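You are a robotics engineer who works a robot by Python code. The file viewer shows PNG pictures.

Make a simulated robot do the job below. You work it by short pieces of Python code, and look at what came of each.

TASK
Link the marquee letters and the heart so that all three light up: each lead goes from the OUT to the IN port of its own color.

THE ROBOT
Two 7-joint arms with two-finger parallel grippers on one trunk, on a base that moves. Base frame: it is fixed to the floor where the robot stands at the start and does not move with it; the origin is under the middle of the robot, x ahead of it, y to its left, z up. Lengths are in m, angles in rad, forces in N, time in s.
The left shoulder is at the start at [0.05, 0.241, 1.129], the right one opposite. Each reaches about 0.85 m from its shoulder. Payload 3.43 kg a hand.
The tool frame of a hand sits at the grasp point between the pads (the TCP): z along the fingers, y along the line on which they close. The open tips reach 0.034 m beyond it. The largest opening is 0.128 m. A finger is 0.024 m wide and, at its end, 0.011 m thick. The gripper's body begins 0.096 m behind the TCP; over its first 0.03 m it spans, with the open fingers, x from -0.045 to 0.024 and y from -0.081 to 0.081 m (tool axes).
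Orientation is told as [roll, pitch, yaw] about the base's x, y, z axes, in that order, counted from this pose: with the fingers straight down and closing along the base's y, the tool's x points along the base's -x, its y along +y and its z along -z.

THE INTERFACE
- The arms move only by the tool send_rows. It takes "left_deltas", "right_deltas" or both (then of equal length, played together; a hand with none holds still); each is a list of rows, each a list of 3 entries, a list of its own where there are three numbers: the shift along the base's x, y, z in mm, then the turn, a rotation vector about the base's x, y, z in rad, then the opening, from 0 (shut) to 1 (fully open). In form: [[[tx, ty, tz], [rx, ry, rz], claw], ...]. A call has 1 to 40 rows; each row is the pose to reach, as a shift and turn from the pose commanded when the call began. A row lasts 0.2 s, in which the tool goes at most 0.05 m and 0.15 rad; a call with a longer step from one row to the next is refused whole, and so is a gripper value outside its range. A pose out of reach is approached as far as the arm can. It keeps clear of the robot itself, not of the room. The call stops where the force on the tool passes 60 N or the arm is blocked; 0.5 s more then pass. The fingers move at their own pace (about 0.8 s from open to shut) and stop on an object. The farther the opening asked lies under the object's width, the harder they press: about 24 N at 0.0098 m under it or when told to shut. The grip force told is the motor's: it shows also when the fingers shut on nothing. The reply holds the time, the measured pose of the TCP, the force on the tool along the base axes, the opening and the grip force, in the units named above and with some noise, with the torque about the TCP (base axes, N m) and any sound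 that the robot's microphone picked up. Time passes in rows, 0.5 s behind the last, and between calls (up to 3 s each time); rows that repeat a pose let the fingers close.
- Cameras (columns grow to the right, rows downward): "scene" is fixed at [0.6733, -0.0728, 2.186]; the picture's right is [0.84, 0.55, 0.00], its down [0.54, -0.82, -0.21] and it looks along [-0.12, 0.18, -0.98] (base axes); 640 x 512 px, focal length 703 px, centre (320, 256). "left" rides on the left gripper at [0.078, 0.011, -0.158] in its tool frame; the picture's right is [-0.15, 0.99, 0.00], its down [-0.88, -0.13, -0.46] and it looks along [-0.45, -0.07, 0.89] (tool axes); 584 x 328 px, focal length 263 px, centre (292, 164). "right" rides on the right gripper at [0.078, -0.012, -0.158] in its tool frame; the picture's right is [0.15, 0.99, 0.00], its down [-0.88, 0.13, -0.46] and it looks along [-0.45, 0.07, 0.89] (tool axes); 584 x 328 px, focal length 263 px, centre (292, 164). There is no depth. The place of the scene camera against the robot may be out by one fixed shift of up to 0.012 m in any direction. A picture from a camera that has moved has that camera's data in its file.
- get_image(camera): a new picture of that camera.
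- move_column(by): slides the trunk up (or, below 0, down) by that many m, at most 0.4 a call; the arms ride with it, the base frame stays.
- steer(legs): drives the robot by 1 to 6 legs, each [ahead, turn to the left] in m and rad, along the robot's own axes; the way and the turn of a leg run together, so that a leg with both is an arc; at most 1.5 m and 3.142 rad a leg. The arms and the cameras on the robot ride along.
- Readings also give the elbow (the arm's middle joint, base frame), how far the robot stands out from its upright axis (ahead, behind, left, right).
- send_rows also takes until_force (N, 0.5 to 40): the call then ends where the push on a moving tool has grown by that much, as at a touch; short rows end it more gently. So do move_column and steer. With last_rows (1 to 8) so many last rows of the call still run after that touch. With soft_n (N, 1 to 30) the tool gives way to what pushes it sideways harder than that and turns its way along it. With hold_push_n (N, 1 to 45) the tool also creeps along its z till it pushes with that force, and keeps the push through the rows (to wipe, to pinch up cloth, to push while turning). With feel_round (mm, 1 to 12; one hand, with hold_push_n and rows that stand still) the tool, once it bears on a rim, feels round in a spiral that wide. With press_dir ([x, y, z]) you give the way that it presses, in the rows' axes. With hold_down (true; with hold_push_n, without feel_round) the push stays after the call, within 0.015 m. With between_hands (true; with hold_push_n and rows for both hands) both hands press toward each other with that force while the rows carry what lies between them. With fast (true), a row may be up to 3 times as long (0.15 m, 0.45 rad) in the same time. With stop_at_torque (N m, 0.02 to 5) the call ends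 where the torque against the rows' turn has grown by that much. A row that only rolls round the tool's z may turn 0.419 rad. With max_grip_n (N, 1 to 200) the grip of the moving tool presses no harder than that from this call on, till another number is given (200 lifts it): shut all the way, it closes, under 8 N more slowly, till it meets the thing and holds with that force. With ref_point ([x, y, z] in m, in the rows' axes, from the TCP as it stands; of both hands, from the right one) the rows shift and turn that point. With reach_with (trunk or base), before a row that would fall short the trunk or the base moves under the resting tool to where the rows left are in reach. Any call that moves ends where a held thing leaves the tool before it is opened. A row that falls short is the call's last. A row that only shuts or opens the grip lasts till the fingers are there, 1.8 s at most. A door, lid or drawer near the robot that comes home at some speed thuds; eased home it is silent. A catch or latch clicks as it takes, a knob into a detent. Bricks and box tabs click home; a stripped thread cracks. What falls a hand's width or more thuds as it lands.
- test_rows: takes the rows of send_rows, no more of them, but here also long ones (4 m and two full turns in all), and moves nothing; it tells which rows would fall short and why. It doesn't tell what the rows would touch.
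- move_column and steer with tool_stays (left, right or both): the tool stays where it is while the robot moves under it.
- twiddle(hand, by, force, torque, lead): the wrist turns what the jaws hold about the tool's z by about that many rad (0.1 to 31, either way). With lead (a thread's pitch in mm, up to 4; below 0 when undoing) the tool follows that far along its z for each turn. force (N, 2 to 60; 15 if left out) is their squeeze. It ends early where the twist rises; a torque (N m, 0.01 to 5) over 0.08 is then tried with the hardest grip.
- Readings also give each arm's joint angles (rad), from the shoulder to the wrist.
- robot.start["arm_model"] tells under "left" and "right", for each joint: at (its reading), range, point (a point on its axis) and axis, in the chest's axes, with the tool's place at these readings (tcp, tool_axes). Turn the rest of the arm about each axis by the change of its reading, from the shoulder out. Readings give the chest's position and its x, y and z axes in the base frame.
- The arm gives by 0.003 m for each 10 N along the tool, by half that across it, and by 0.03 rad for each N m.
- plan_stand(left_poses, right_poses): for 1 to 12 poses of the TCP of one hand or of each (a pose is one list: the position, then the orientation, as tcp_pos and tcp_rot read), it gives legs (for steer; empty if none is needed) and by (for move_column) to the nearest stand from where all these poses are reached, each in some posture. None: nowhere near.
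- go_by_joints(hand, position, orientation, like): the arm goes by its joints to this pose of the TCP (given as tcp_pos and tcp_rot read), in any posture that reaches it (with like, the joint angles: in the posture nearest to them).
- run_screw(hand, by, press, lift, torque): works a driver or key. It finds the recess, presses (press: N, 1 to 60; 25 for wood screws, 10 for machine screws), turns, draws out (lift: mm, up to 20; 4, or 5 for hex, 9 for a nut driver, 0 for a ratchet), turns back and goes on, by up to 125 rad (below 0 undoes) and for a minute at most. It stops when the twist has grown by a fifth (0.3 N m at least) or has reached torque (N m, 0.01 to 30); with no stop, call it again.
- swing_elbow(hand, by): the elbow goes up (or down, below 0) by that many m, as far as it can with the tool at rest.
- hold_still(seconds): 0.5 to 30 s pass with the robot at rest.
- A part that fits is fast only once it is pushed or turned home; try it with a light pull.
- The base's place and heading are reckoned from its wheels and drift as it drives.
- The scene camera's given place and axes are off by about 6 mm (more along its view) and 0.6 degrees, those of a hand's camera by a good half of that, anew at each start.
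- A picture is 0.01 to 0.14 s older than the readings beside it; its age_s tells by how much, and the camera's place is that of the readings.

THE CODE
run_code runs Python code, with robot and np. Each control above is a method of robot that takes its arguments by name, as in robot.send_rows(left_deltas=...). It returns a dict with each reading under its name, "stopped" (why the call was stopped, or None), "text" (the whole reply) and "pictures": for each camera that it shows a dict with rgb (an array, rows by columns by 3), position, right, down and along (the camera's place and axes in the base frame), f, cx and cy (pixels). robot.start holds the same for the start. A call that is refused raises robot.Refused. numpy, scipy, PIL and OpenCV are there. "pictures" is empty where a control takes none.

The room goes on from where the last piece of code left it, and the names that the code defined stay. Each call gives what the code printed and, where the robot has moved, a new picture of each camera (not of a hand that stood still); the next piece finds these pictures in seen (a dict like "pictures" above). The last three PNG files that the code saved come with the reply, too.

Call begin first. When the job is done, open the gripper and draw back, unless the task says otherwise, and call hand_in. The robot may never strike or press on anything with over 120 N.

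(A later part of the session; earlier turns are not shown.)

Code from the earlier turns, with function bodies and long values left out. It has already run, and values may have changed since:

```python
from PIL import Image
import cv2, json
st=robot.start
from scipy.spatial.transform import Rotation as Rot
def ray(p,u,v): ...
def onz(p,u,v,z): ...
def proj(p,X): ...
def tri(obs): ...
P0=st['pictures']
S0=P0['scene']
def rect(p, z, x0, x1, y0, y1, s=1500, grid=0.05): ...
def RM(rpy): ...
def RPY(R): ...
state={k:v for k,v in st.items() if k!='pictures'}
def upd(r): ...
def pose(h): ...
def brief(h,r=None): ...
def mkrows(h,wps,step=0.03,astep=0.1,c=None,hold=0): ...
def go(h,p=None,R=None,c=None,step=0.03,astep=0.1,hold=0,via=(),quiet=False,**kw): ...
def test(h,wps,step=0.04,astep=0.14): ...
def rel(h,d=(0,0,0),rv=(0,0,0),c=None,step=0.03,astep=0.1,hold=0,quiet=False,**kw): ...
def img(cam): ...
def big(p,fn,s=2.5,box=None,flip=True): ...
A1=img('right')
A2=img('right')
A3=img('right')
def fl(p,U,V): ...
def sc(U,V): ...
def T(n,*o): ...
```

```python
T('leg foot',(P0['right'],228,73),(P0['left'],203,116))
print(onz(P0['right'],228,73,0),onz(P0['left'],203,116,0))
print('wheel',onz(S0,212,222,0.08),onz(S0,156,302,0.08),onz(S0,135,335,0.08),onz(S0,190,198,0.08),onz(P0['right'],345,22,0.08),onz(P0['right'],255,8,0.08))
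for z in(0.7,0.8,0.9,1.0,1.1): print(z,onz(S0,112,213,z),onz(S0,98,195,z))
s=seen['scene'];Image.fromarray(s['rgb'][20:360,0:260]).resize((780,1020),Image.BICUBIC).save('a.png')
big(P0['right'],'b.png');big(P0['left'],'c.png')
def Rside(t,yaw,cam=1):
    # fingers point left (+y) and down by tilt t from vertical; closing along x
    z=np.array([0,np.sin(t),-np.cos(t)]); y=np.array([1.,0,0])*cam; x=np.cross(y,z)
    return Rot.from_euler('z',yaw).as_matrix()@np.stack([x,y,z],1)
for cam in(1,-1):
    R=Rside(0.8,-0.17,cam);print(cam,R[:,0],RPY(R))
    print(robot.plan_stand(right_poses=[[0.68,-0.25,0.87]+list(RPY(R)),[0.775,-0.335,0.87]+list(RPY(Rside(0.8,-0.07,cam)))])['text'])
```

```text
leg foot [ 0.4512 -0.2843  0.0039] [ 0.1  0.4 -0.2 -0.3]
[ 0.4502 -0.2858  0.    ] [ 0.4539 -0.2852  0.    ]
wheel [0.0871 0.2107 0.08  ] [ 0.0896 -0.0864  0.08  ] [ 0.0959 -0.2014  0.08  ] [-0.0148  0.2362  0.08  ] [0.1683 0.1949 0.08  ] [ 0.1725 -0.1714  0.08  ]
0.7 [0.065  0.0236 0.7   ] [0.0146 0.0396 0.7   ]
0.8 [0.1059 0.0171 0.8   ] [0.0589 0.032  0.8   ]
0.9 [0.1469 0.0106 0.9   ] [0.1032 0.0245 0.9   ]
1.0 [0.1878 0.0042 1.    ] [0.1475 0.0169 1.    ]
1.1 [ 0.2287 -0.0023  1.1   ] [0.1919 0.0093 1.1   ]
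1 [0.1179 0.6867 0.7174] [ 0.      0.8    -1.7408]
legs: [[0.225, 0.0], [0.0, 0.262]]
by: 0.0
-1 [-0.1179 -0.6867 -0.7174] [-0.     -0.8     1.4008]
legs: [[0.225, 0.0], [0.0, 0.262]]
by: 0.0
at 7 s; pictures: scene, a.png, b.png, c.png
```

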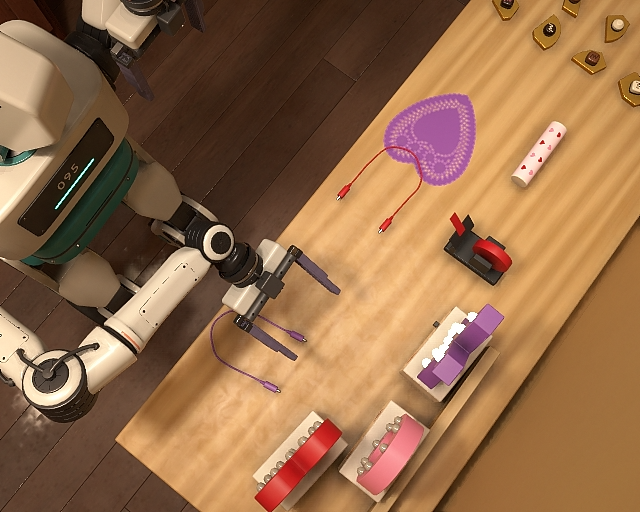

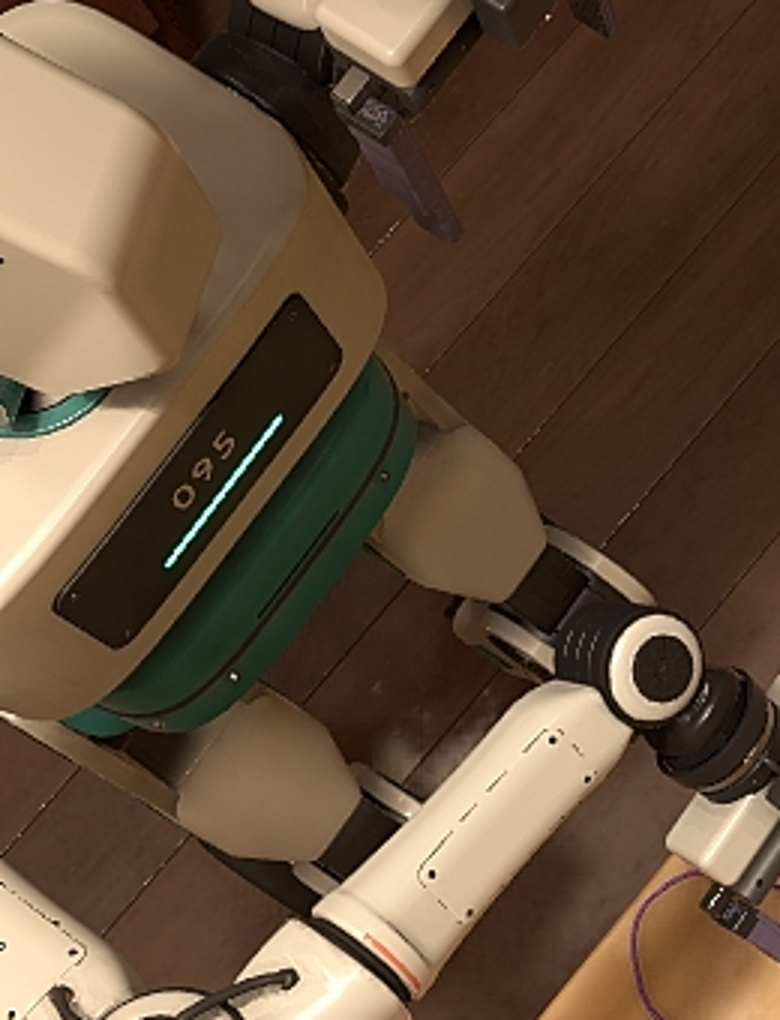

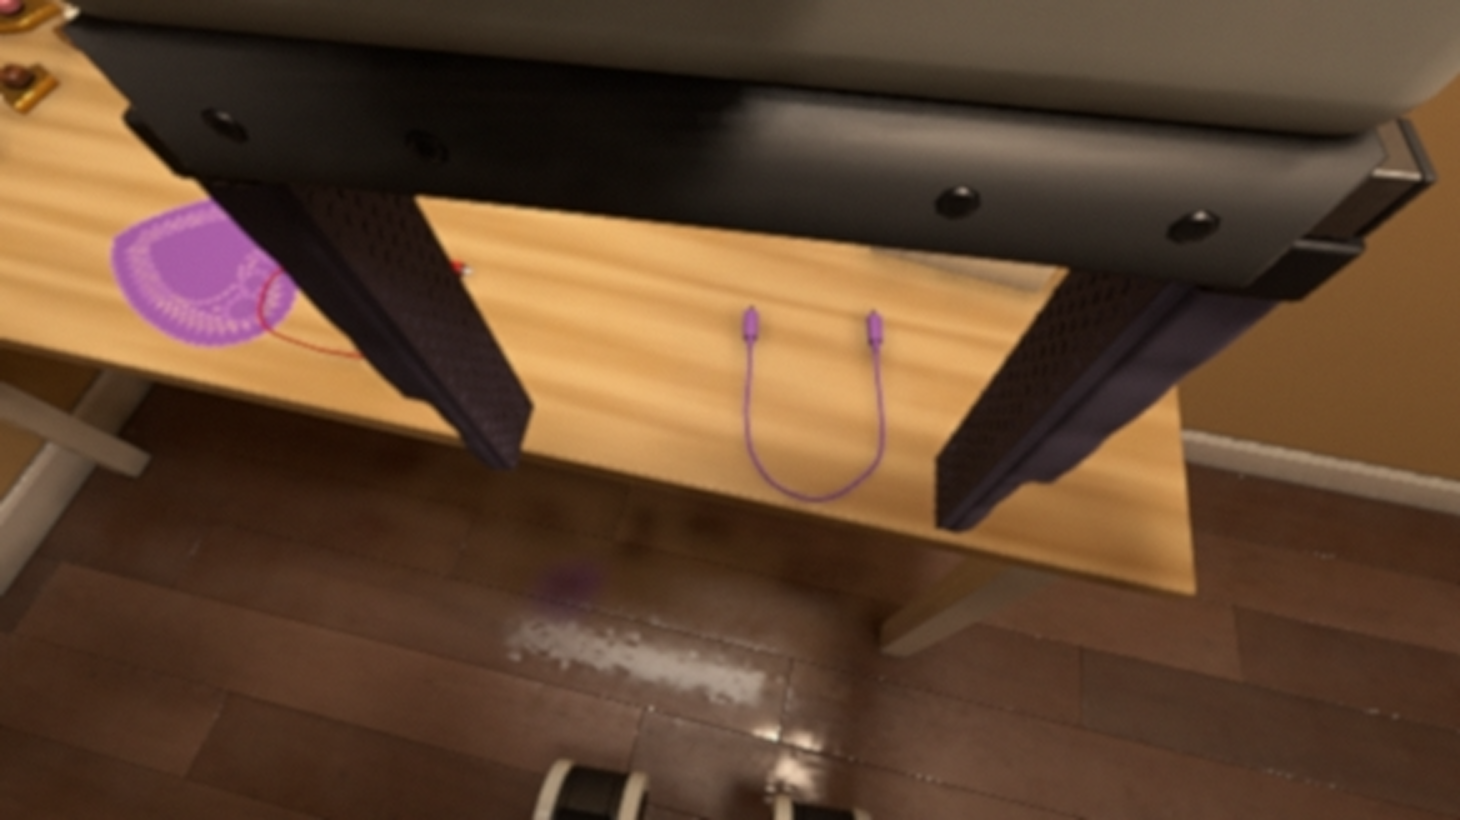

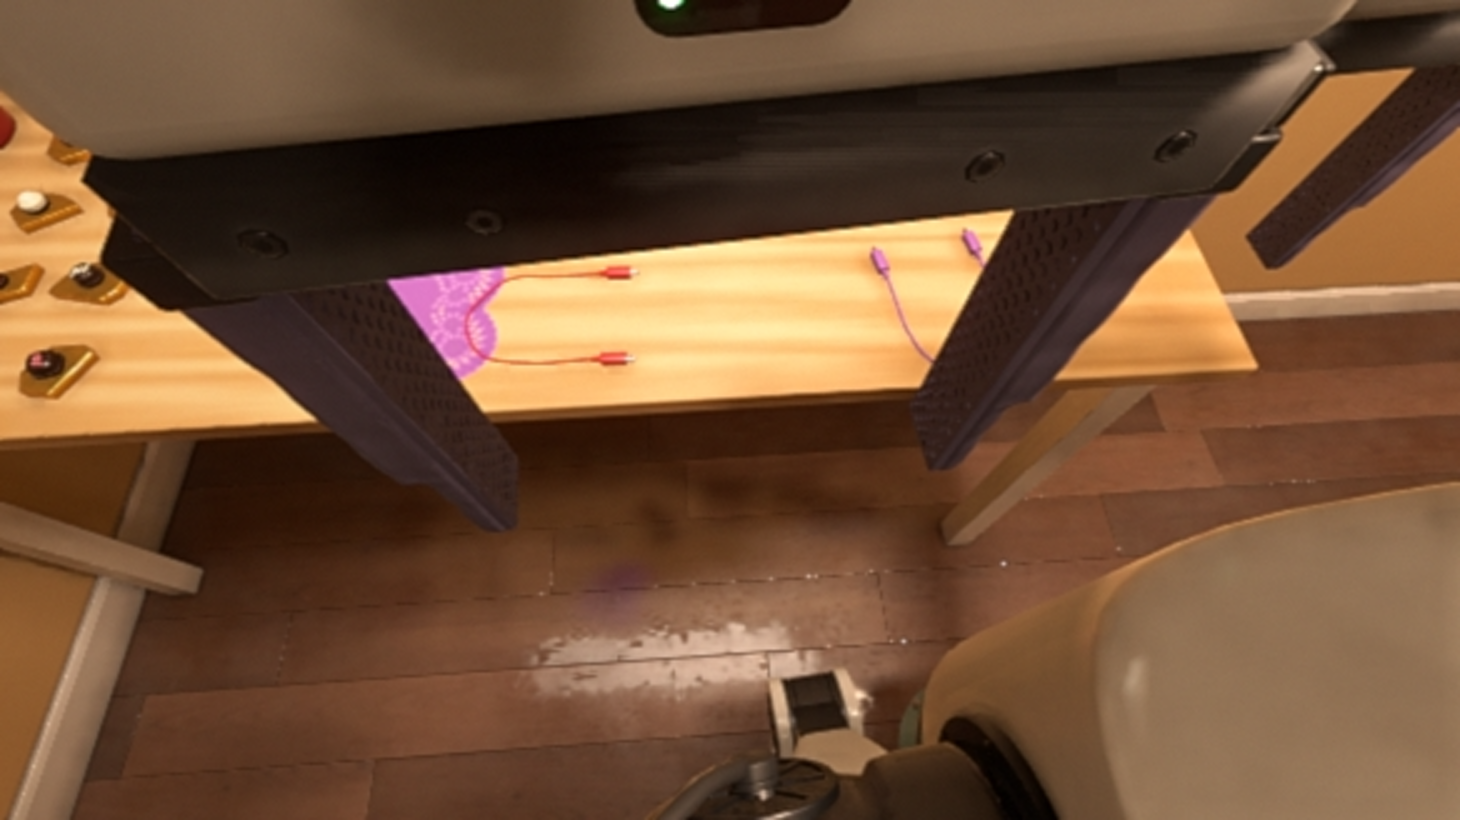

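```python
r=go('right',[0.38,-0.25,1.13],[0,-0.6,0.3],via=[([0.48,-0.02,1.08],[0,-0.7,0])])
r=upd(robot.steer(legs=[[0.16,0],[0,0.2]]))
print(r['text'])
```

```text
right t 10.2 pos [0.3832, -0.2486, 1.1279] rot [0.001, -0.602, 0.303] F [0.0, -0.3, 0.5] T [-0.02, -0.01, -0.01] gap 0.1277 gf 0.0 stop None
time: 12.6
left_tcp_pos: [0.2957, 0.2749, 1.2178]
left_tcp_rot: [-0.003, -0.001, 0.212]
left_ft_force: [0.3, 1.5, -0.1]
left_torque: [0.02, 0.02, 0.0]
left_finger_gap: 0.128
left_grasp_force: 0.0
left_joint angles: [0.264, 2.347, 0.737, 2.037, -0.358, 1.854, -2.258]
left_elbow: [0.071, 0.447, 1.3503]
right_tcp_pos: [0.5863, -0.1613, 1.1279]
right_tcp_rot: [-0.002, -0.601, 0.51]
right_ft_force: [0.0, -0.1, 0.3]
right_torque: [0.02, -0.01, -0.01]
right_finger_gap: 0.1277
right_grasp_force: 0.2
right_joint angles: [2.087, 1.272, -1.309, 2.297, -1.365, 1.59, -2.353]
right_elbow: [0.4093, -0.4864, 1.1872]
trunk travel left (down, up): [-0.299, 0.102]
robot x, y, heading: [0.1598, -0.0011, 0.209]
stands out: [0.433, 0.28, 0.526, 0.596]
chest position: [0.1595, 0.0007, 1.1277]
chest axes: [[0.9781, 0.2081, -0.0001], [-0.2081, 0.9781, -0.0001], [0.0, 0.0002, 1.0]]
at 13 s; pictures: scene, right, left
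```

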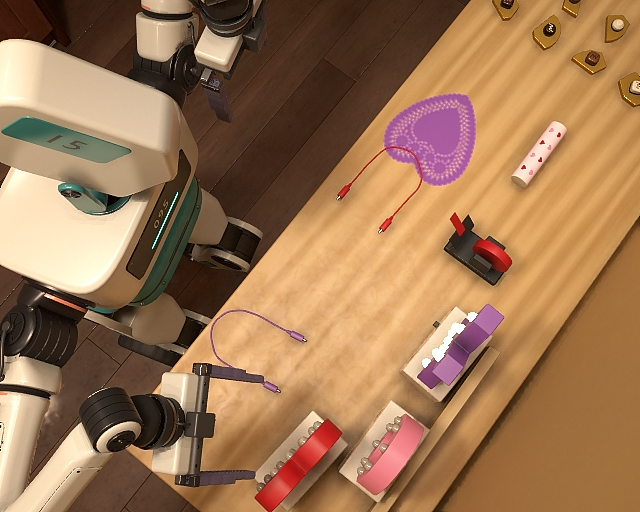

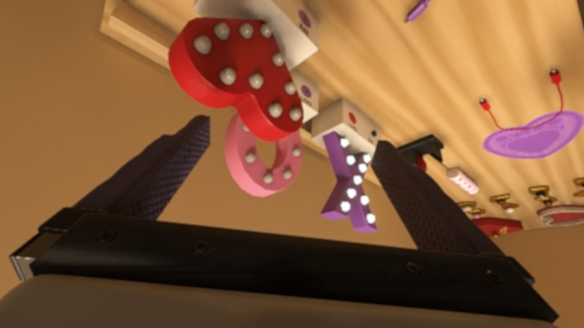

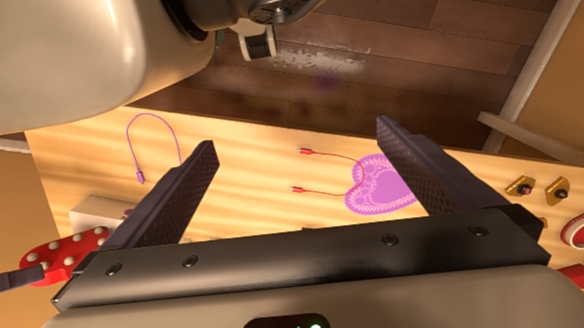

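```python
Rg=Rside(0.8,-0.175,-1)
Rg2=Rside(0.8,-0.08,-1)
wps=[([0.6,-0.33,1.1],[0,-0.7,1.0]),([0.665,-0.33,0.96],Rg),([0.679,-0.25,0.885],Rg),([0.68,-0.342,0.885],Rg2),([0.791,-0.342,0.885],Rg2)]
r=test('right',wps)
if 'every row' in r['text']:
    go('right',[0.665,-0.33,0.96],Rg,via=wps[:1],hold=2)
    B1=img('right');big(B1,'a.png')
    print(state['right_joint angles'],state['right_elbow'])
```

```text
right hand would fall short: row 3, 4, 5, 6, 7, 8, 9, 10, 11, 12, 13, 14, 15, 16, 17, 18 (row 3: joint 7 at its end (1 is at the shoulder); short by 0.017 m and 0.052 rad; another posture of the arm reaches the last pose; with reach_with the robot looks for a place from which the rows are in reach)
at 13 s; pictures: scene
```

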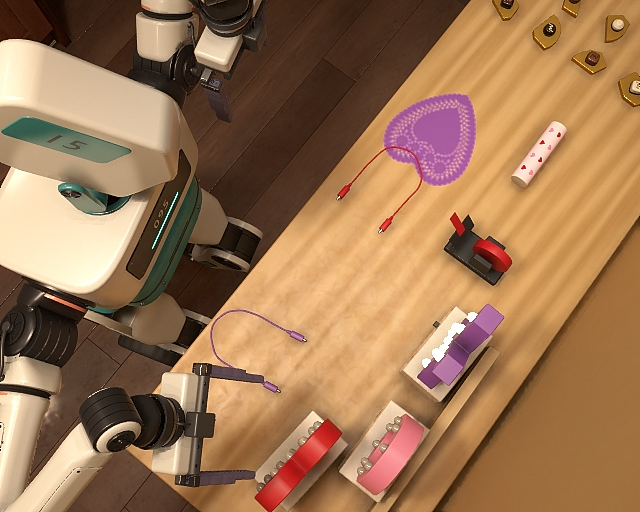

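```python
from scipy.optimize import least_squares
AM=st['arm_model']
def chest(): return np.array(state['chest position']),np.array(state['chest axes']).T
def fk(h,q,ch=None):
    m=AM[h];Rr=np.eye(3);t=np.zeros(3);pts=[]
    for i in range(7):
        a=np.array(m['axis'][i]);a/=np.linalg.norm(a);p=np.array(m['point'][i])
        pts.append(Rr@p+t)
        Ri=Rot.from_rotvec(a*(q[i]-m['at'][i])).as_matrix()
        t=Rr@(p-Ri@p)+t;Rr=Rr@Ri
    c,C=ch or chest()
    return C@(Rr@np.array(m['tcp'])+t)+c, C@Rr@np.array(m['tool_axes']).T,[C@p+c for p in pts]
print(fk('right',state['right_joint angles'])[0],pose('right')[0],RPY(fk('right',state['right_joint angles'])[1]))
def ik(h,p,R,q0,ch=None,w=1e-3):
    rg=np.array(AM[h]['range'])
    def f(q):
        a,B,_=fk(h,q,ch)
        return np.r_[a-p,0.2*Rot.from_matrix(B@R.T).as_rotvec(),w*(q-q0)]
    s=least_squares(f,np.clip(q0,rg[:,0]+0.03,rg[:,1]-0.03),bounds=(rg[:,0]+0.02,rg[:,1]-0.02),max_nfev=60)
    return s.x,np.linalg.norm(s.fun[:6])
def iks(h,p,R,n=25,ch=None):
    rg=np.array(AM[h]['range']);out=[];rs=np.random.RandomState(0)
    for i in range(n):
        q,e=ik(h,np.array(p),R,rs.uniform(rg[:,0],rg[:,1]),ch,w=1e-4)
        if e<1e-3: out.append((min(np.minimum(q-rg[:,0],rg[:,1]-q)),q,fk(h,q,ch)[2][3]))
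    out.sort(key=lambda a:-a[0])
    for m,q,e in out[:8]: print(round(m,2),np.round(q,2),'elbow',np.round(e,3))
    return out
for p,R in[([0.679,-0.25,0.885],Rg),([0.791,-0.342,0.885],Rg2)]:
    print(p);iks('right',p,R)
```

```text
[ 0.5865 -0.163   1.1267] [ 0.5863 -0.1613  1.1279] [-0.0027 -0.6003  0.5119]
[0.679, -0.25, 0.885]
0.86 [ 0.63  1.43 -0.77  1.65 -0.95  1.08  1.9 ] elbow [ 0.367 -0.513  1.089]
0.86 [ 0.83  1.45 -1.    1.65 -0.9   1.05  1.88] elbow [ 0.369 -0.514  1.099]
0.86 [ 0.96  1.46 -1.15  1.65 -0.88  1.04  1.86] elbow [ 0.37  -0.514  1.104]
0.86 [ 1.45  1.46 -1.69  1.65 -0.81  1.    1.82] elbow [ 0.373 -0.513  1.119]
0.8 [ 0.28  1.3  -0.28  1.65  2.02 -1.21 -1.16] elbow [ 0.362 -0.506  1.047]
0.5 [-0.65  2.01  0.05  1.65 -0.14  0.81  1.35] elbow [ 0.411 -0.479  1.222]
0.39 [ 0.22  0.89  0.16  1.65  1.63 -1.62 -1.05] elbow [ 0.37  -0.45   0.944]
0.25 [2.01 0.12 2.32 1.65 1.44 1.54 0.41] elbow [ 0.545 -0.215  1.247]
[0.791, -0.342, 0.885]
0.47 [ 1.45  0.98 -1.72  0.56 -0.6   1.54  1.34] elbow [ 0.494 -0.426  1.102]
0.41 [ 1.32  0.97 -1.35  0.56 -0.87  1.59  1.39] elbow [ 0.491 -0.426  1.085]
0.26 [ 1.09  0.88 -0.55  0.56  1.67 -1.75 -1.68] elbow [ 0.494 -0.411  1.048]
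0.2 [1.59 0.49 2.15 0.56 1.66 1.81 0.89] elbow [ 0.553 -0.325  1.123]
0.16 [1.56 0.47 2.03 0.56 1.8  1.85 0.89] elbow [ 0.554 -0.321  1.115]
0.16 [ 1.04  0.79 -0.19  0.56  1.34 -1.85 -1.69] elbow [ 0.5   -0.396  1.033]
0.14 [ 1.04  0.77 -0.13  0.56  1.29 -1.86 -1.69] elbow [ 0.501 -0.393  1.031]
0.14 [1.53 0.46 1.96 0.56 1.89 1.87 0.9 ] elbow [ 0.554 -0.318  1.109]
at 13 s; pictures: none, as the robot has not moved
```

```python
Rg=Rside(0.8,-0.175,1)
Rg2=Rside(0.8,-0.08,1)
wps=[([0.6,-0.34,1.1],Rside(0.6,-0.3,1)),([0.665,-0.33,0.96],Rg),([0.679,-0.25,0.885],Rg),([0.68,-0.342,0.885],Rg2),([0.791,-0.342,0.885],Rg2)]
r=test('right',wps)
if 'every row' in r['text']:
    go('right',[0.665,-0.33,0.96],Rg,via=wps[:1],hold=2)
    B1=img('right');big(B1,'a.png',flip=False)
    print(state['right_joint angles'],state['right_elbow'])
```

```text
every row is in reach
right t 19.6 pos [0.6671, -0.3286, 0.9571] rot [0.002, 0.797, -1.748] F [0.2, -0.7, 1.0] T [0.02, 0.01, -0.01] gap 0.1277 gf 0.1 stop None
[1.616, 1.588, -1.618, 1.543, -0.805, 1.328, -1.33] [0.3386, -0.5274, 1.1233]
at 20 s; pictures: scene, right, a.png
```

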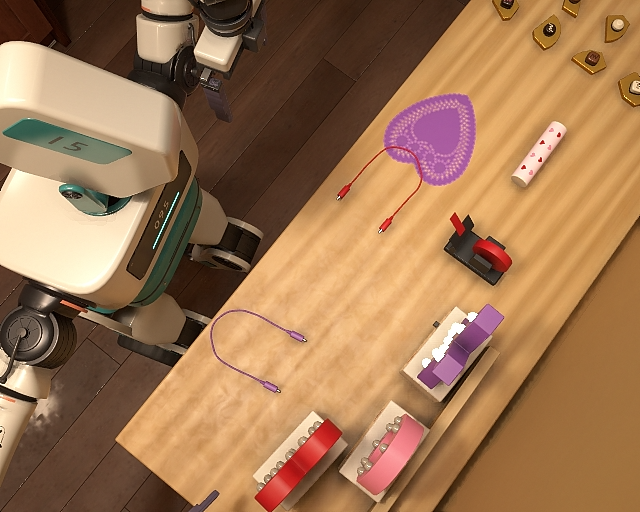

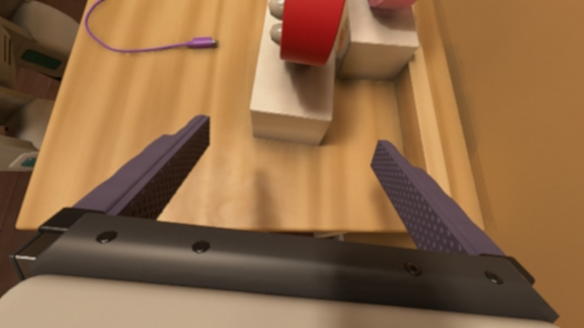

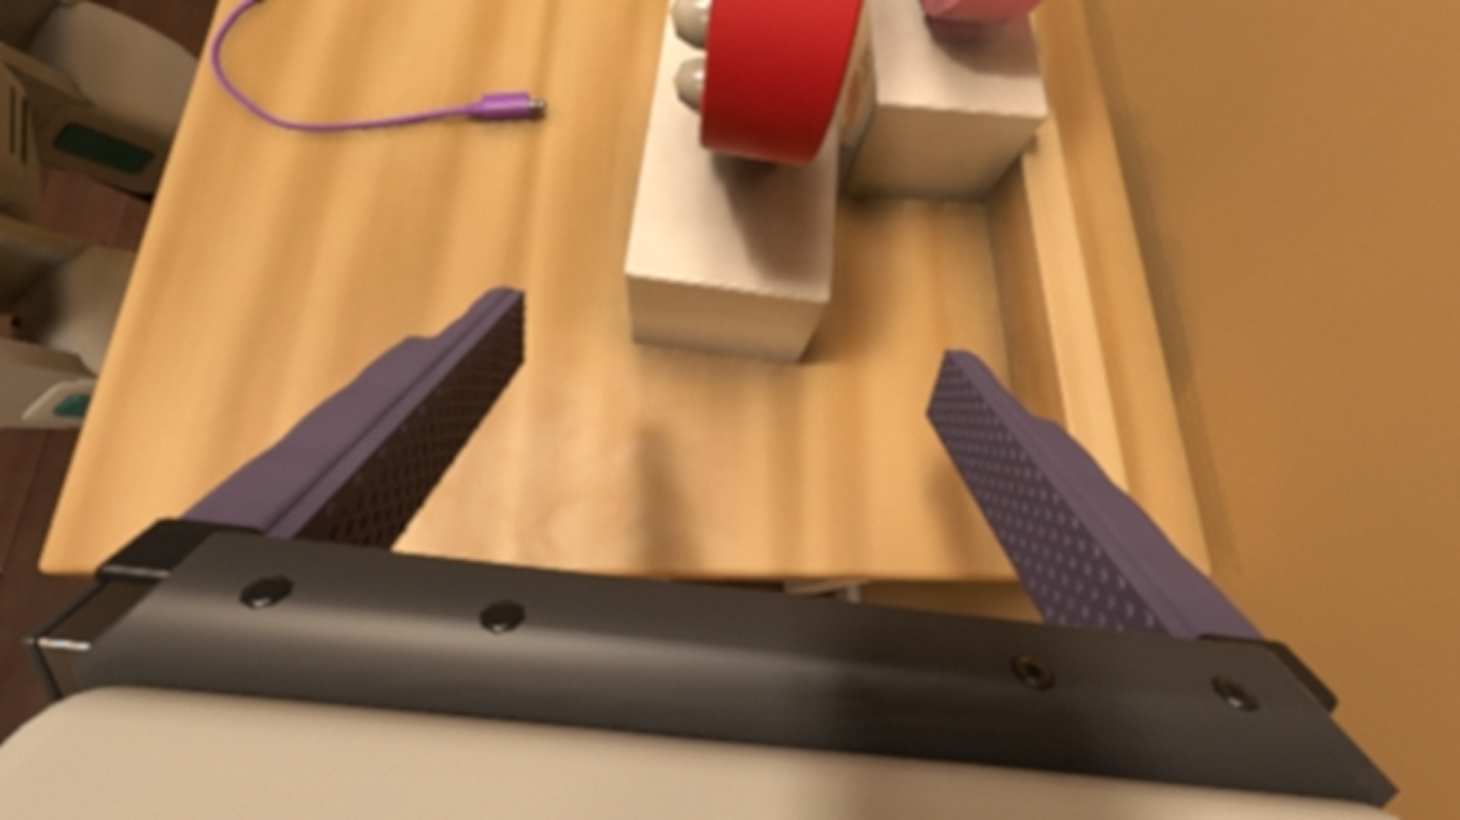

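```python
def nf(p,U,V): return (p,(U+0.5)/2.5-0.5,(V+0.5)/2.5-0.5)
for n,U,V,z in[('H FR top',626,274,.8725),('H BR top',829,301,.8725),('H FR bot',634,342,.803),('H BR bot',799,362,.803),('O FR top',876,106,.8725),('O BR top',1046,116,.8725),('O FR bot',848,194,.803),('O BR bot',982,200,.803),
  ('rail bot1',987,205,.803),('rail bot2',1008,380,.803),('rail top1',1022,160,.845),('rail top2',1062,420,.845),('railback1',1056,120,.845),('railback2',1124,490,.845),('edge',450,573,.803),('edge',1100,580,.803),('H left front',668,10,.8725)]:
    print(n,onz(*nf(B1,U,V),z))
```

```text
H FR top [ 0.6364 -0.2394  0.8725]
H BR top [ 0.7241 -0.2539  0.8725]
H FR bot [ 0.6375 -0.2401  0.803 ]
H BR bot [ 0.7251 -0.2542  0.803 ]
O FR top [ 0.761  -0.1472  0.8725]
O BR top [ 0.8502 -0.1513  0.8725]
O FR bot [ 0.7663 -0.1475  0.803 ]
O BR bot [ 0.85   -0.1514  0.803 ]
rail bot1 [ 0.8525 -0.155   0.803 ]
rail bot2 [ 0.8418 -0.2684  0.803 ]
rail top1 [ 0.8515 -0.156   0.845 ]
rail top2 [ 0.8388 -0.3046  0.845 ]
railback1 [ 0.8781 -0.1286  0.845 ]
railback2 [ 0.8612 -0.3396  0.845 ]
edge [ 0.5506 -0.3535  0.803 ]
edge [ 0.868  -0.3779  0.803 ]
H left front [ 0.6609 -0.09    0.8725]
at 20 s; pictures: none, as the robot has not moved
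```

```python
Rg=Rside(0.8,-0.165,1)
go('right',[0.675,-0.28,0.92],Rg)
go('right',[0.681,-0.243,0.886],Rg,step=0.01,until_force=5,hold=1)
B2=img('right');big(B2,'a.png',flip=False)
```

```text
right t 20.6 pos [0.6731, -0.2801, 0.9217] rot [0.001, 0.805, -1.73] F [0.2, -0.2, 0.6] T [-0.04, 0.04, 0.0] gap 0.1277 gf 0.1 stop None
right t 23.1 pos [0.6824, -0.2449, 0.8876] rot [0.0, 0.794, -1.738] F [-0.4, 0.4, 0.1] T [0.02, 0.0, 0.03] gap 0.1277 gf 0.2 stop None
at 23 s; pictures: scene, right, a.png
```

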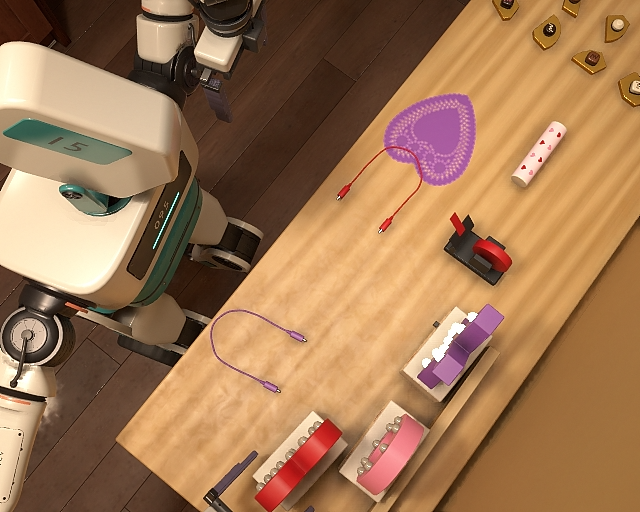

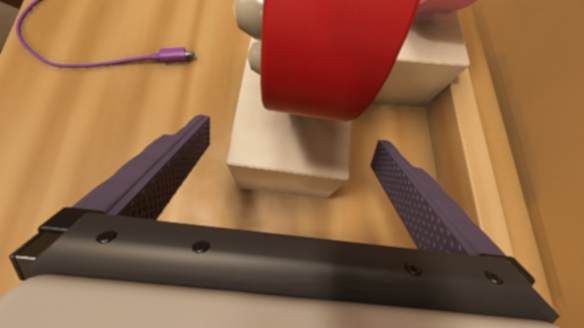

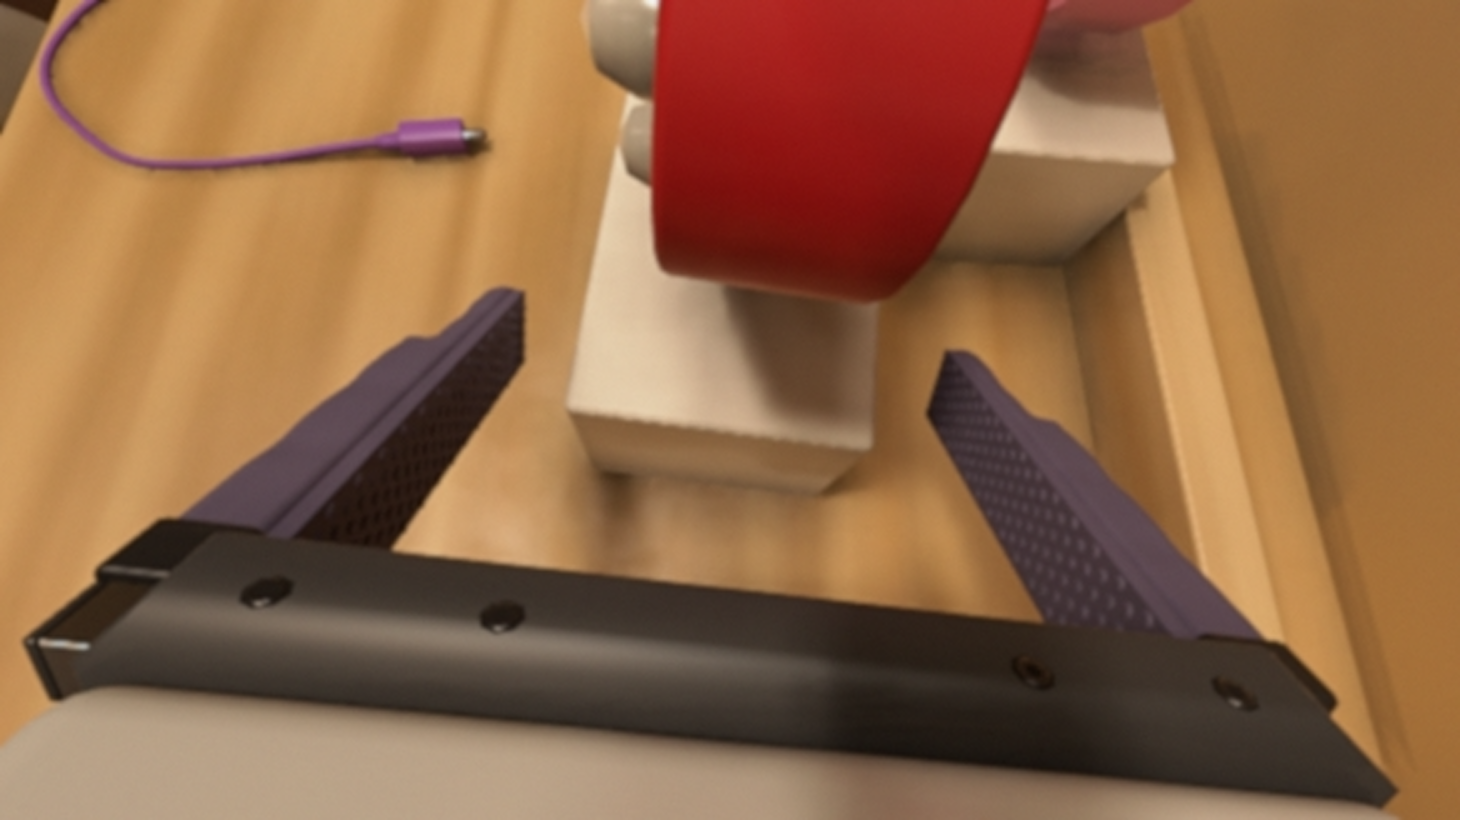

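```python
rel('right',(-0.001,0.002,-0.002),hold=1)
rel('right',c=0.55,hold=4,max_grip_n=22)
pG,RG=pose('right')
r=rel('right',(-0.004,-0.04,0.0),step=0.008,until_force=12,hold=1)
B3=img('right');big(B3,'a.png',flip=False)
```

```text
right t 23.7 pos [0.6802, -0.2427, 0.8851] rot [0.0, 0.794, -1.738] F [0.5, 0.0, 0.7] T [0.0, 0.04, 0.02] gap 0.1277 gf 0.0 stop None
right t 25.5 pos [0.6799, -0.2425, 0.885] rot [0.0, 0.794, -1.738] F [-1.1, 0.4, -0.6] T [0.01, 0.01, -0.02] gap 0.0902 gf 24.6 stop None
right t 27.5 pos [0.6789, -0.269, 0.885] rot [0.0, 0.799, -1.738] F [-1.1, -5.6, -0.2] T [0.18, 0.07, 0.14] gap 0.0901 gf 24.3 stop stopped in row 6 (right hand): the force on the tool changed by as much as was asked; the commanded pose now lies on the row's line, as far along as the tool got
at 28 s; pictures: scene, right, a.png
```

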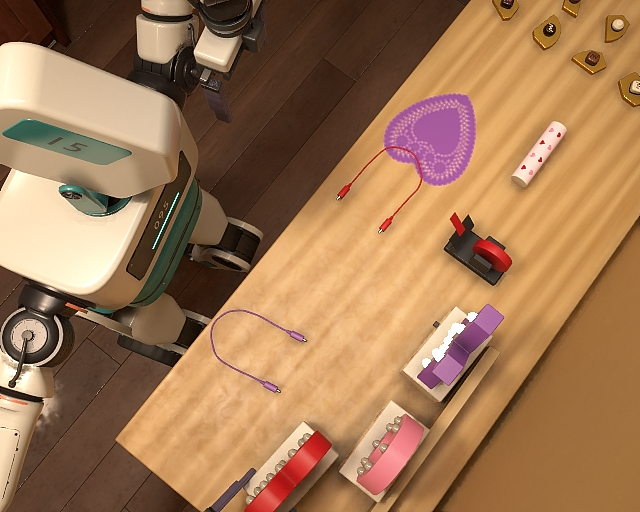

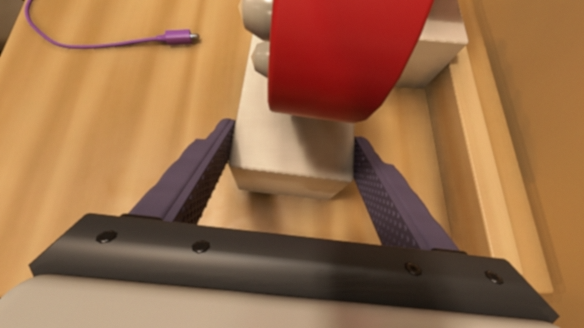

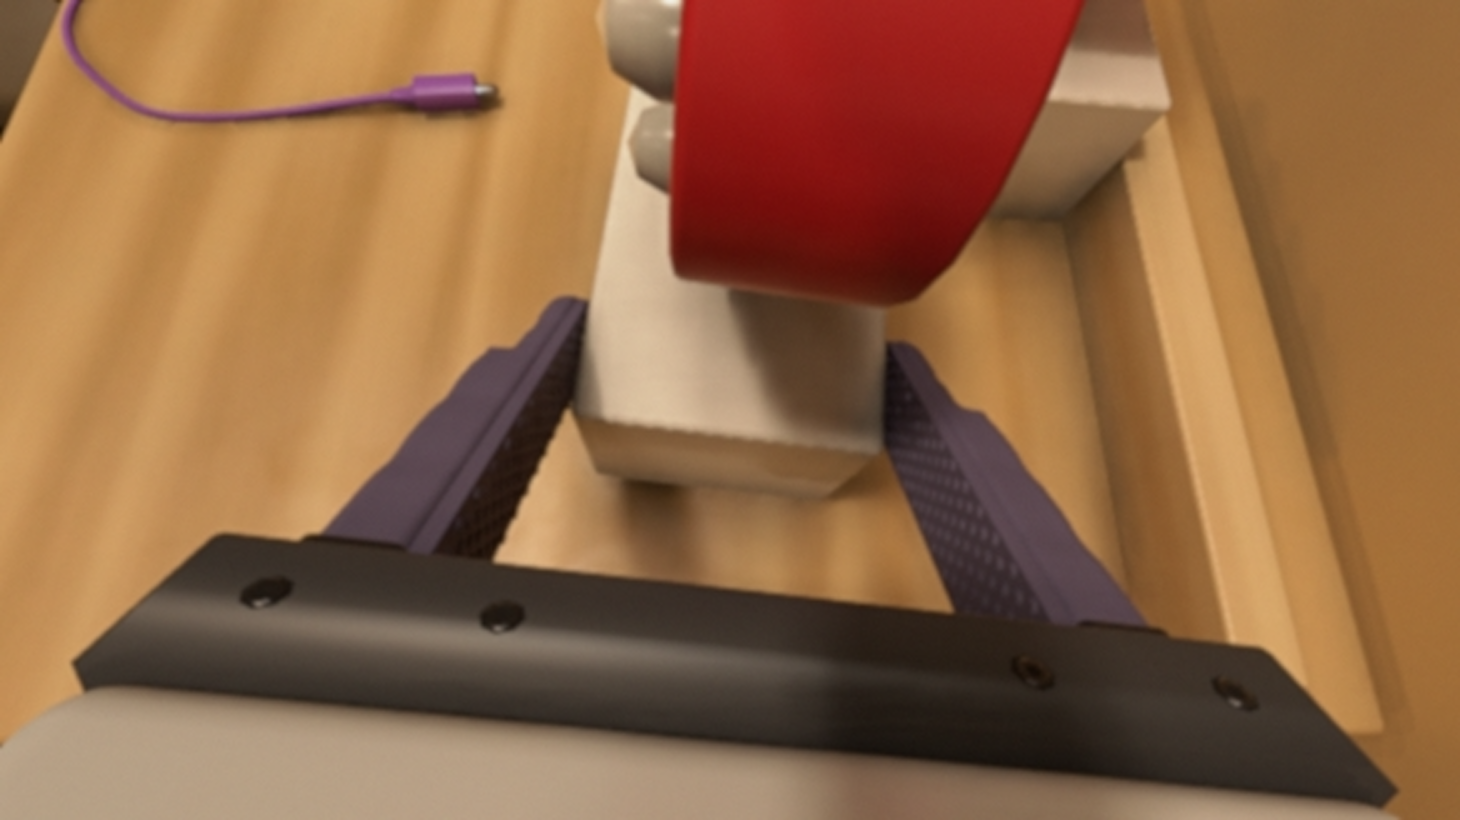

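```python
r=rel('right',(0,-0.001,0.003),hold=4)
r=rel('right',(0,-0.005,0.0),step=0.002,hold=0)
r=rel('right',(0,-0.005,0.0),step=0.002,hold=0)
```

```text
right t 28.7 pos [0.679, -0.2688, 0.8852] rot [0.0, 0.797, -1.738] F [-3.1, -3.5, -4.0] T [0.15, -0.08, 0.03] gap 0.0901 gf 23.9 stop None
right t 29.5 pos [0.6775, -0.2686, 0.8854] rot [-0.001, 0.8, -1.729] F [-1.1, 4.2, -5.8] T [-0.4, 0.02, -0.05] gap 0.0901 gf 23.4 stop None
right t 30.4 pos [0.6776, -0.2749, 0.8847] rot [0.001, 0.793, -1.733] F [2.4, 6.6, -5.7] T [-0.46, 0.06, 0.11] gap 0.0901 gf 24.0 stop None
at 30 s; pictures: scene, right
```

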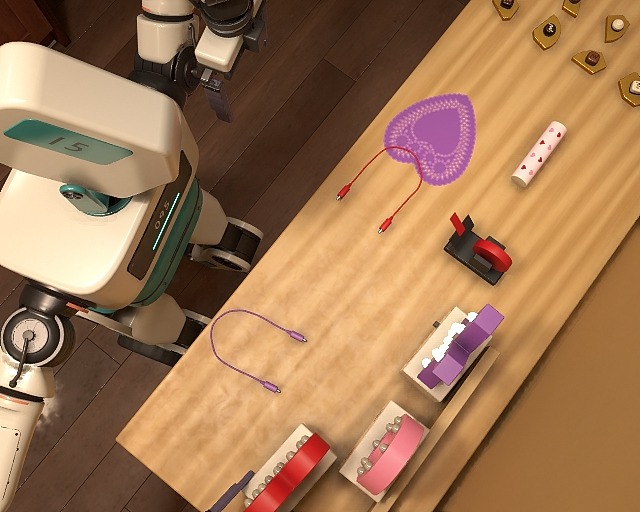

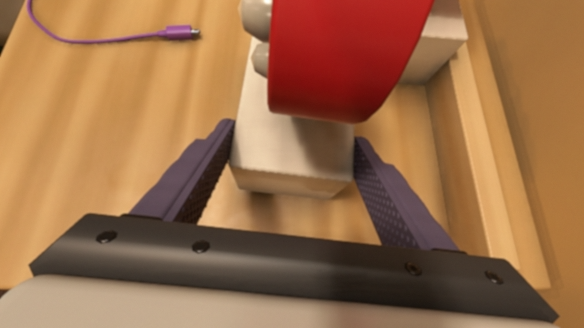

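```python
r=rel('right',(0.003,-0.032,0.001),(0,0,0.04),step=0.005)
r=rel('right',(0.003,-0.032,0.0),(0,0,0.04),step=0.005,hold=1)
B3=img('right');big(B3,'a.png',flip=False)
```

```text
right t 32.0 pos [0.6805, -0.3067, 0.8848] rot [-0.002, 0.792, -1.69] F [-1.0, 4.7, -6.5] T [0.2, -0.26, 0.33] gap 0.0901 gf 24.0 stop None
right t 33.7 pos [0.6824, -0.3393, 0.8853] rot [-0.001, 0.797, -1.654] F [-0.6, 5.0, -1.2] T [0.3, -0.3, 0.18] gap 0.0901 gf 24.1 stop None
at 34 s; pictures: scene, right, a.png
```

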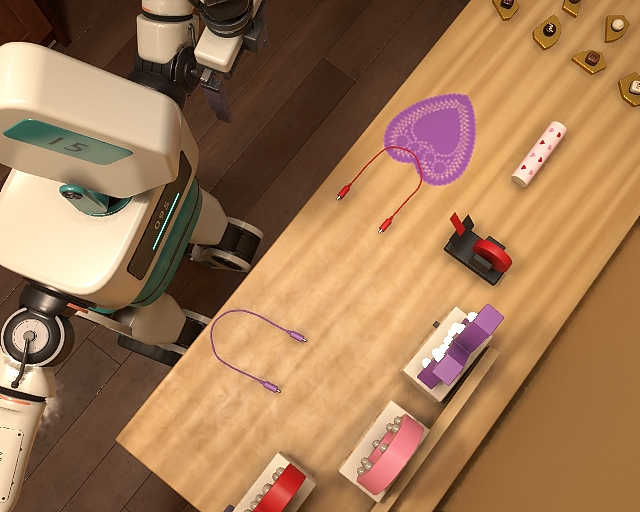

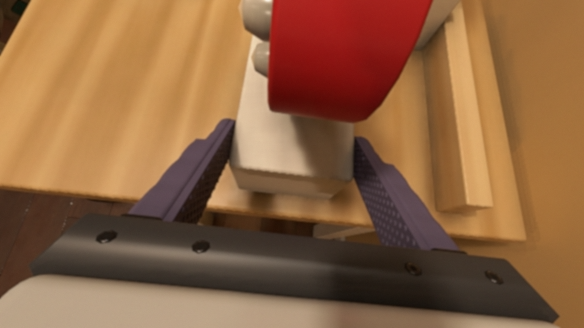

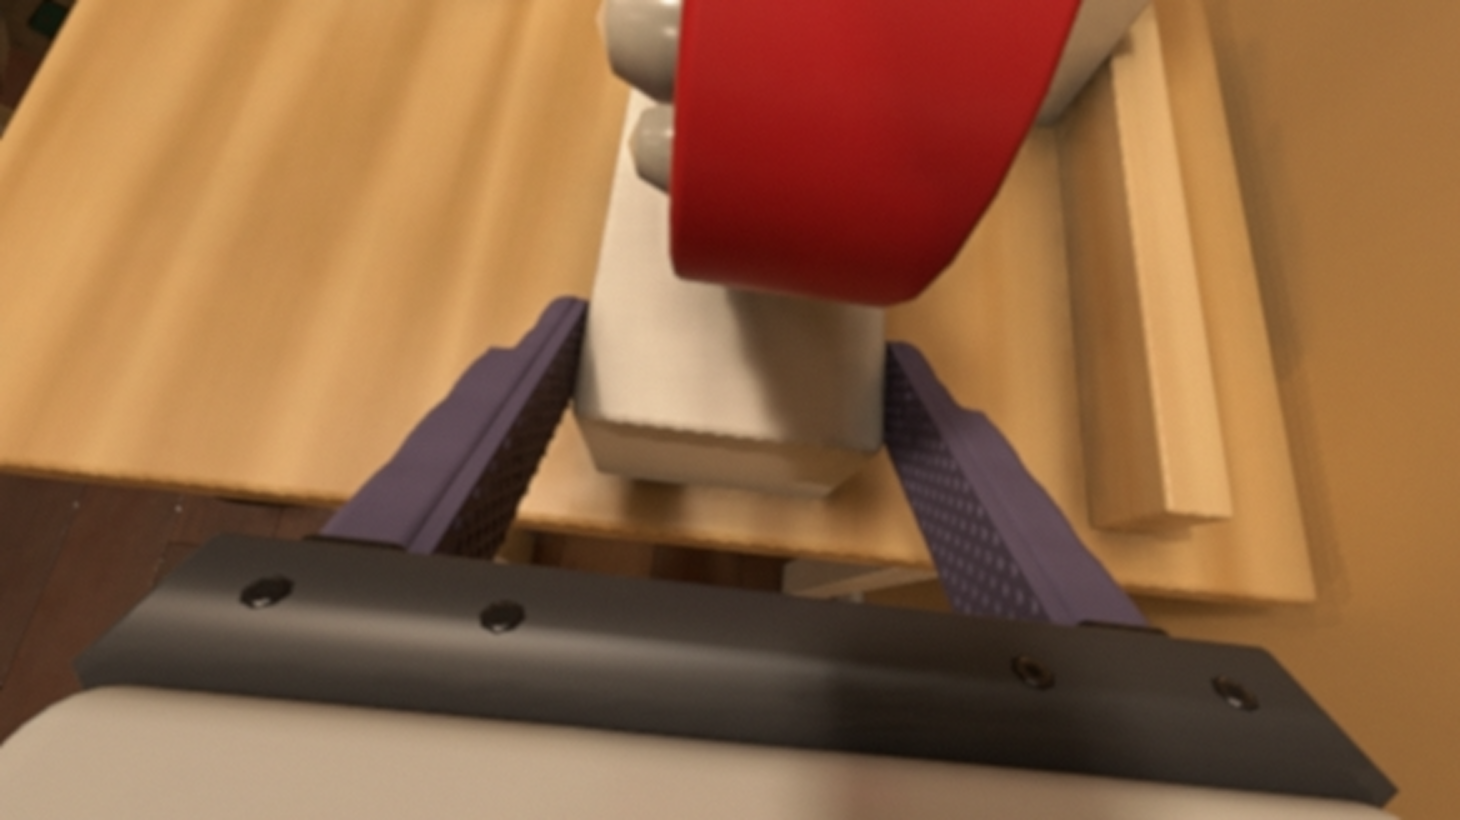

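```python
for n,U,V,z in[('H FR top',576,416,.8725),('H BR top',880,452,.8725),('rail bot1',1057,125,.803),('rail bot2',1091,527,.803),('rail top1',1112,60,.845),('rail top2',1165,512,.845),('railback2',1230,519,.845)]:
    print(n,onz(*nf(B3,U,V),z))
print(tri([nf(B3,1165,512),fl(A2,984,683),fl(A3,1327,538)]))
r=rel('right',(0.05,-0.001,0.001),step=0.005)
r=rel('right',(0.045,-0.001,0.0),step=0.005,hold=1)
B4=img('right');big(B4,'a.png',flip=False)
```

```text
H FR top [ 0.6396 -0.3394  0.8725]
H BR top [ 0.7271 -0.3457  0.8725]
rail bot1 [ 0.8511 -0.1524  0.803 ]
rail bot2 [ 0.8366 -0.3534  0.803 ]
rail top1 [ 0.8508 -0.1547  0.845 ]
rail top2 [ 0.8355 -0.3544  0.845 ]
railback2 [ 0.8592 -0.3559  0.845 ]
(array([ 0.8317, -0.3565,  0.8467]), [array([-2.3096,  1.926 ]), array([0.4908, 1.1233]), array([0.6049, 0.0572])])
right t 36.2 pos [0.7317, -0.3418, 0.8862] rot [-0.009, 0.794, -1.641] F [-4.2, -0.6, -1.3] T [0.02, -0.01, 0.62] gap 0.0901 gf 24.7 stop None
right t 38.7 pos [0.7758, -0.3424, 0.8862] rot [-0.003, 0.795, -1.639] F [-5.6, 1.2, -0.2] T [-0.36, -0.08, 0.49] gap 0.0901 gf 24.6 stop None
at 39 s; pictures: scene, right, a.png
```

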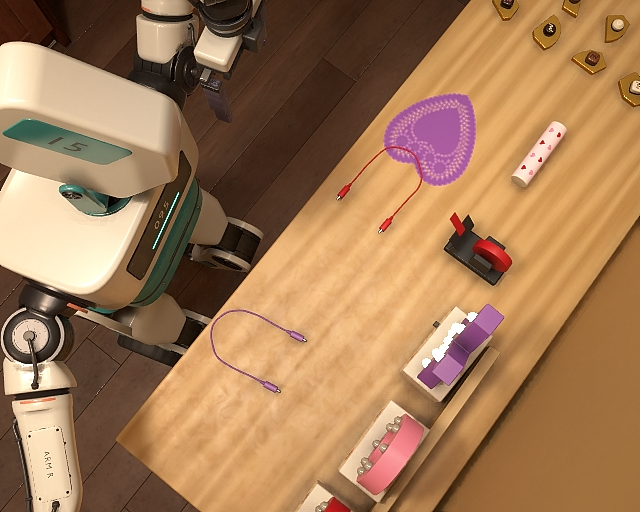

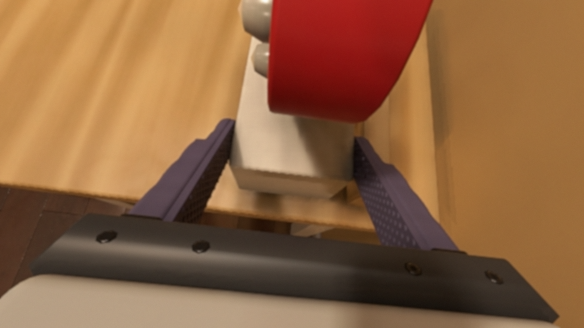

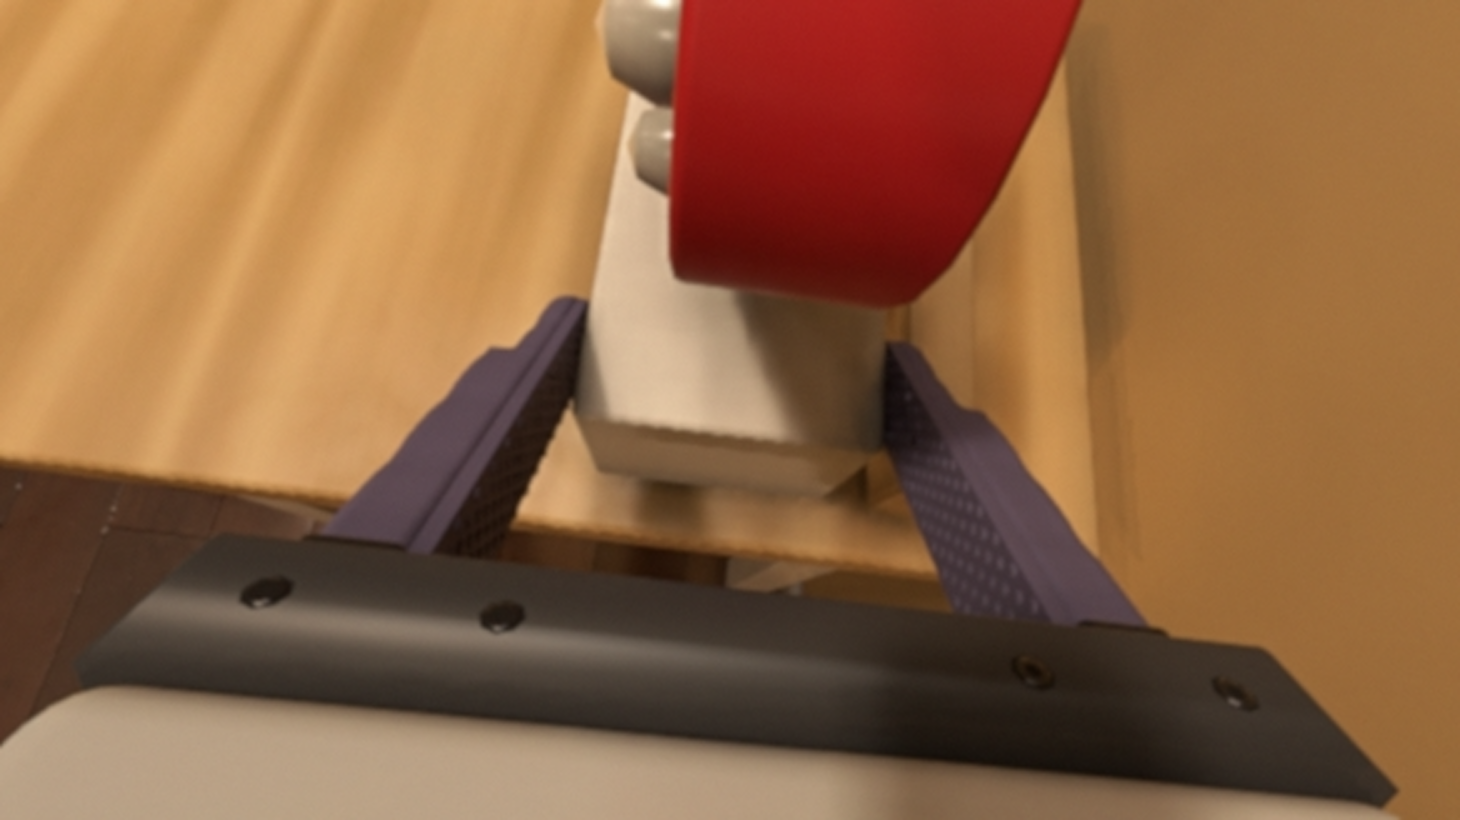

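```python
r=rel('right',(0.008,0,0.0),(0,0,-0.025),step=0.002)
r=rel('right',(0.012,0,0.0),step=0.001,until_force=9)
B4=img('right');big(B4,'a.png',flip=False)
```

```text
right t 39.8 pos [0.784, -0.3429, 0.8871] rot [-0.012, 0.798, -1.665] F [-5.3, 0.5, -0.3] T [0.03, 0.06, 0.77] gap 0.0901 gf 24.2 stop None
right t 42.9 pos [0.7924, -0.3434, 0.8868] rot [-0.006, 0.789, -1.647] F [-5.5, 0.5, 0.4] T [-0.04, -0.36, 0.01] gap 0.0901 gf 23.8 stop stopped in row 12 (right hand): the force on the tool changed by as much as was asked; the commanded pose now lies on the row's line, as far along as the tool got
at 43 s; pictures: scene, right, a.png
```

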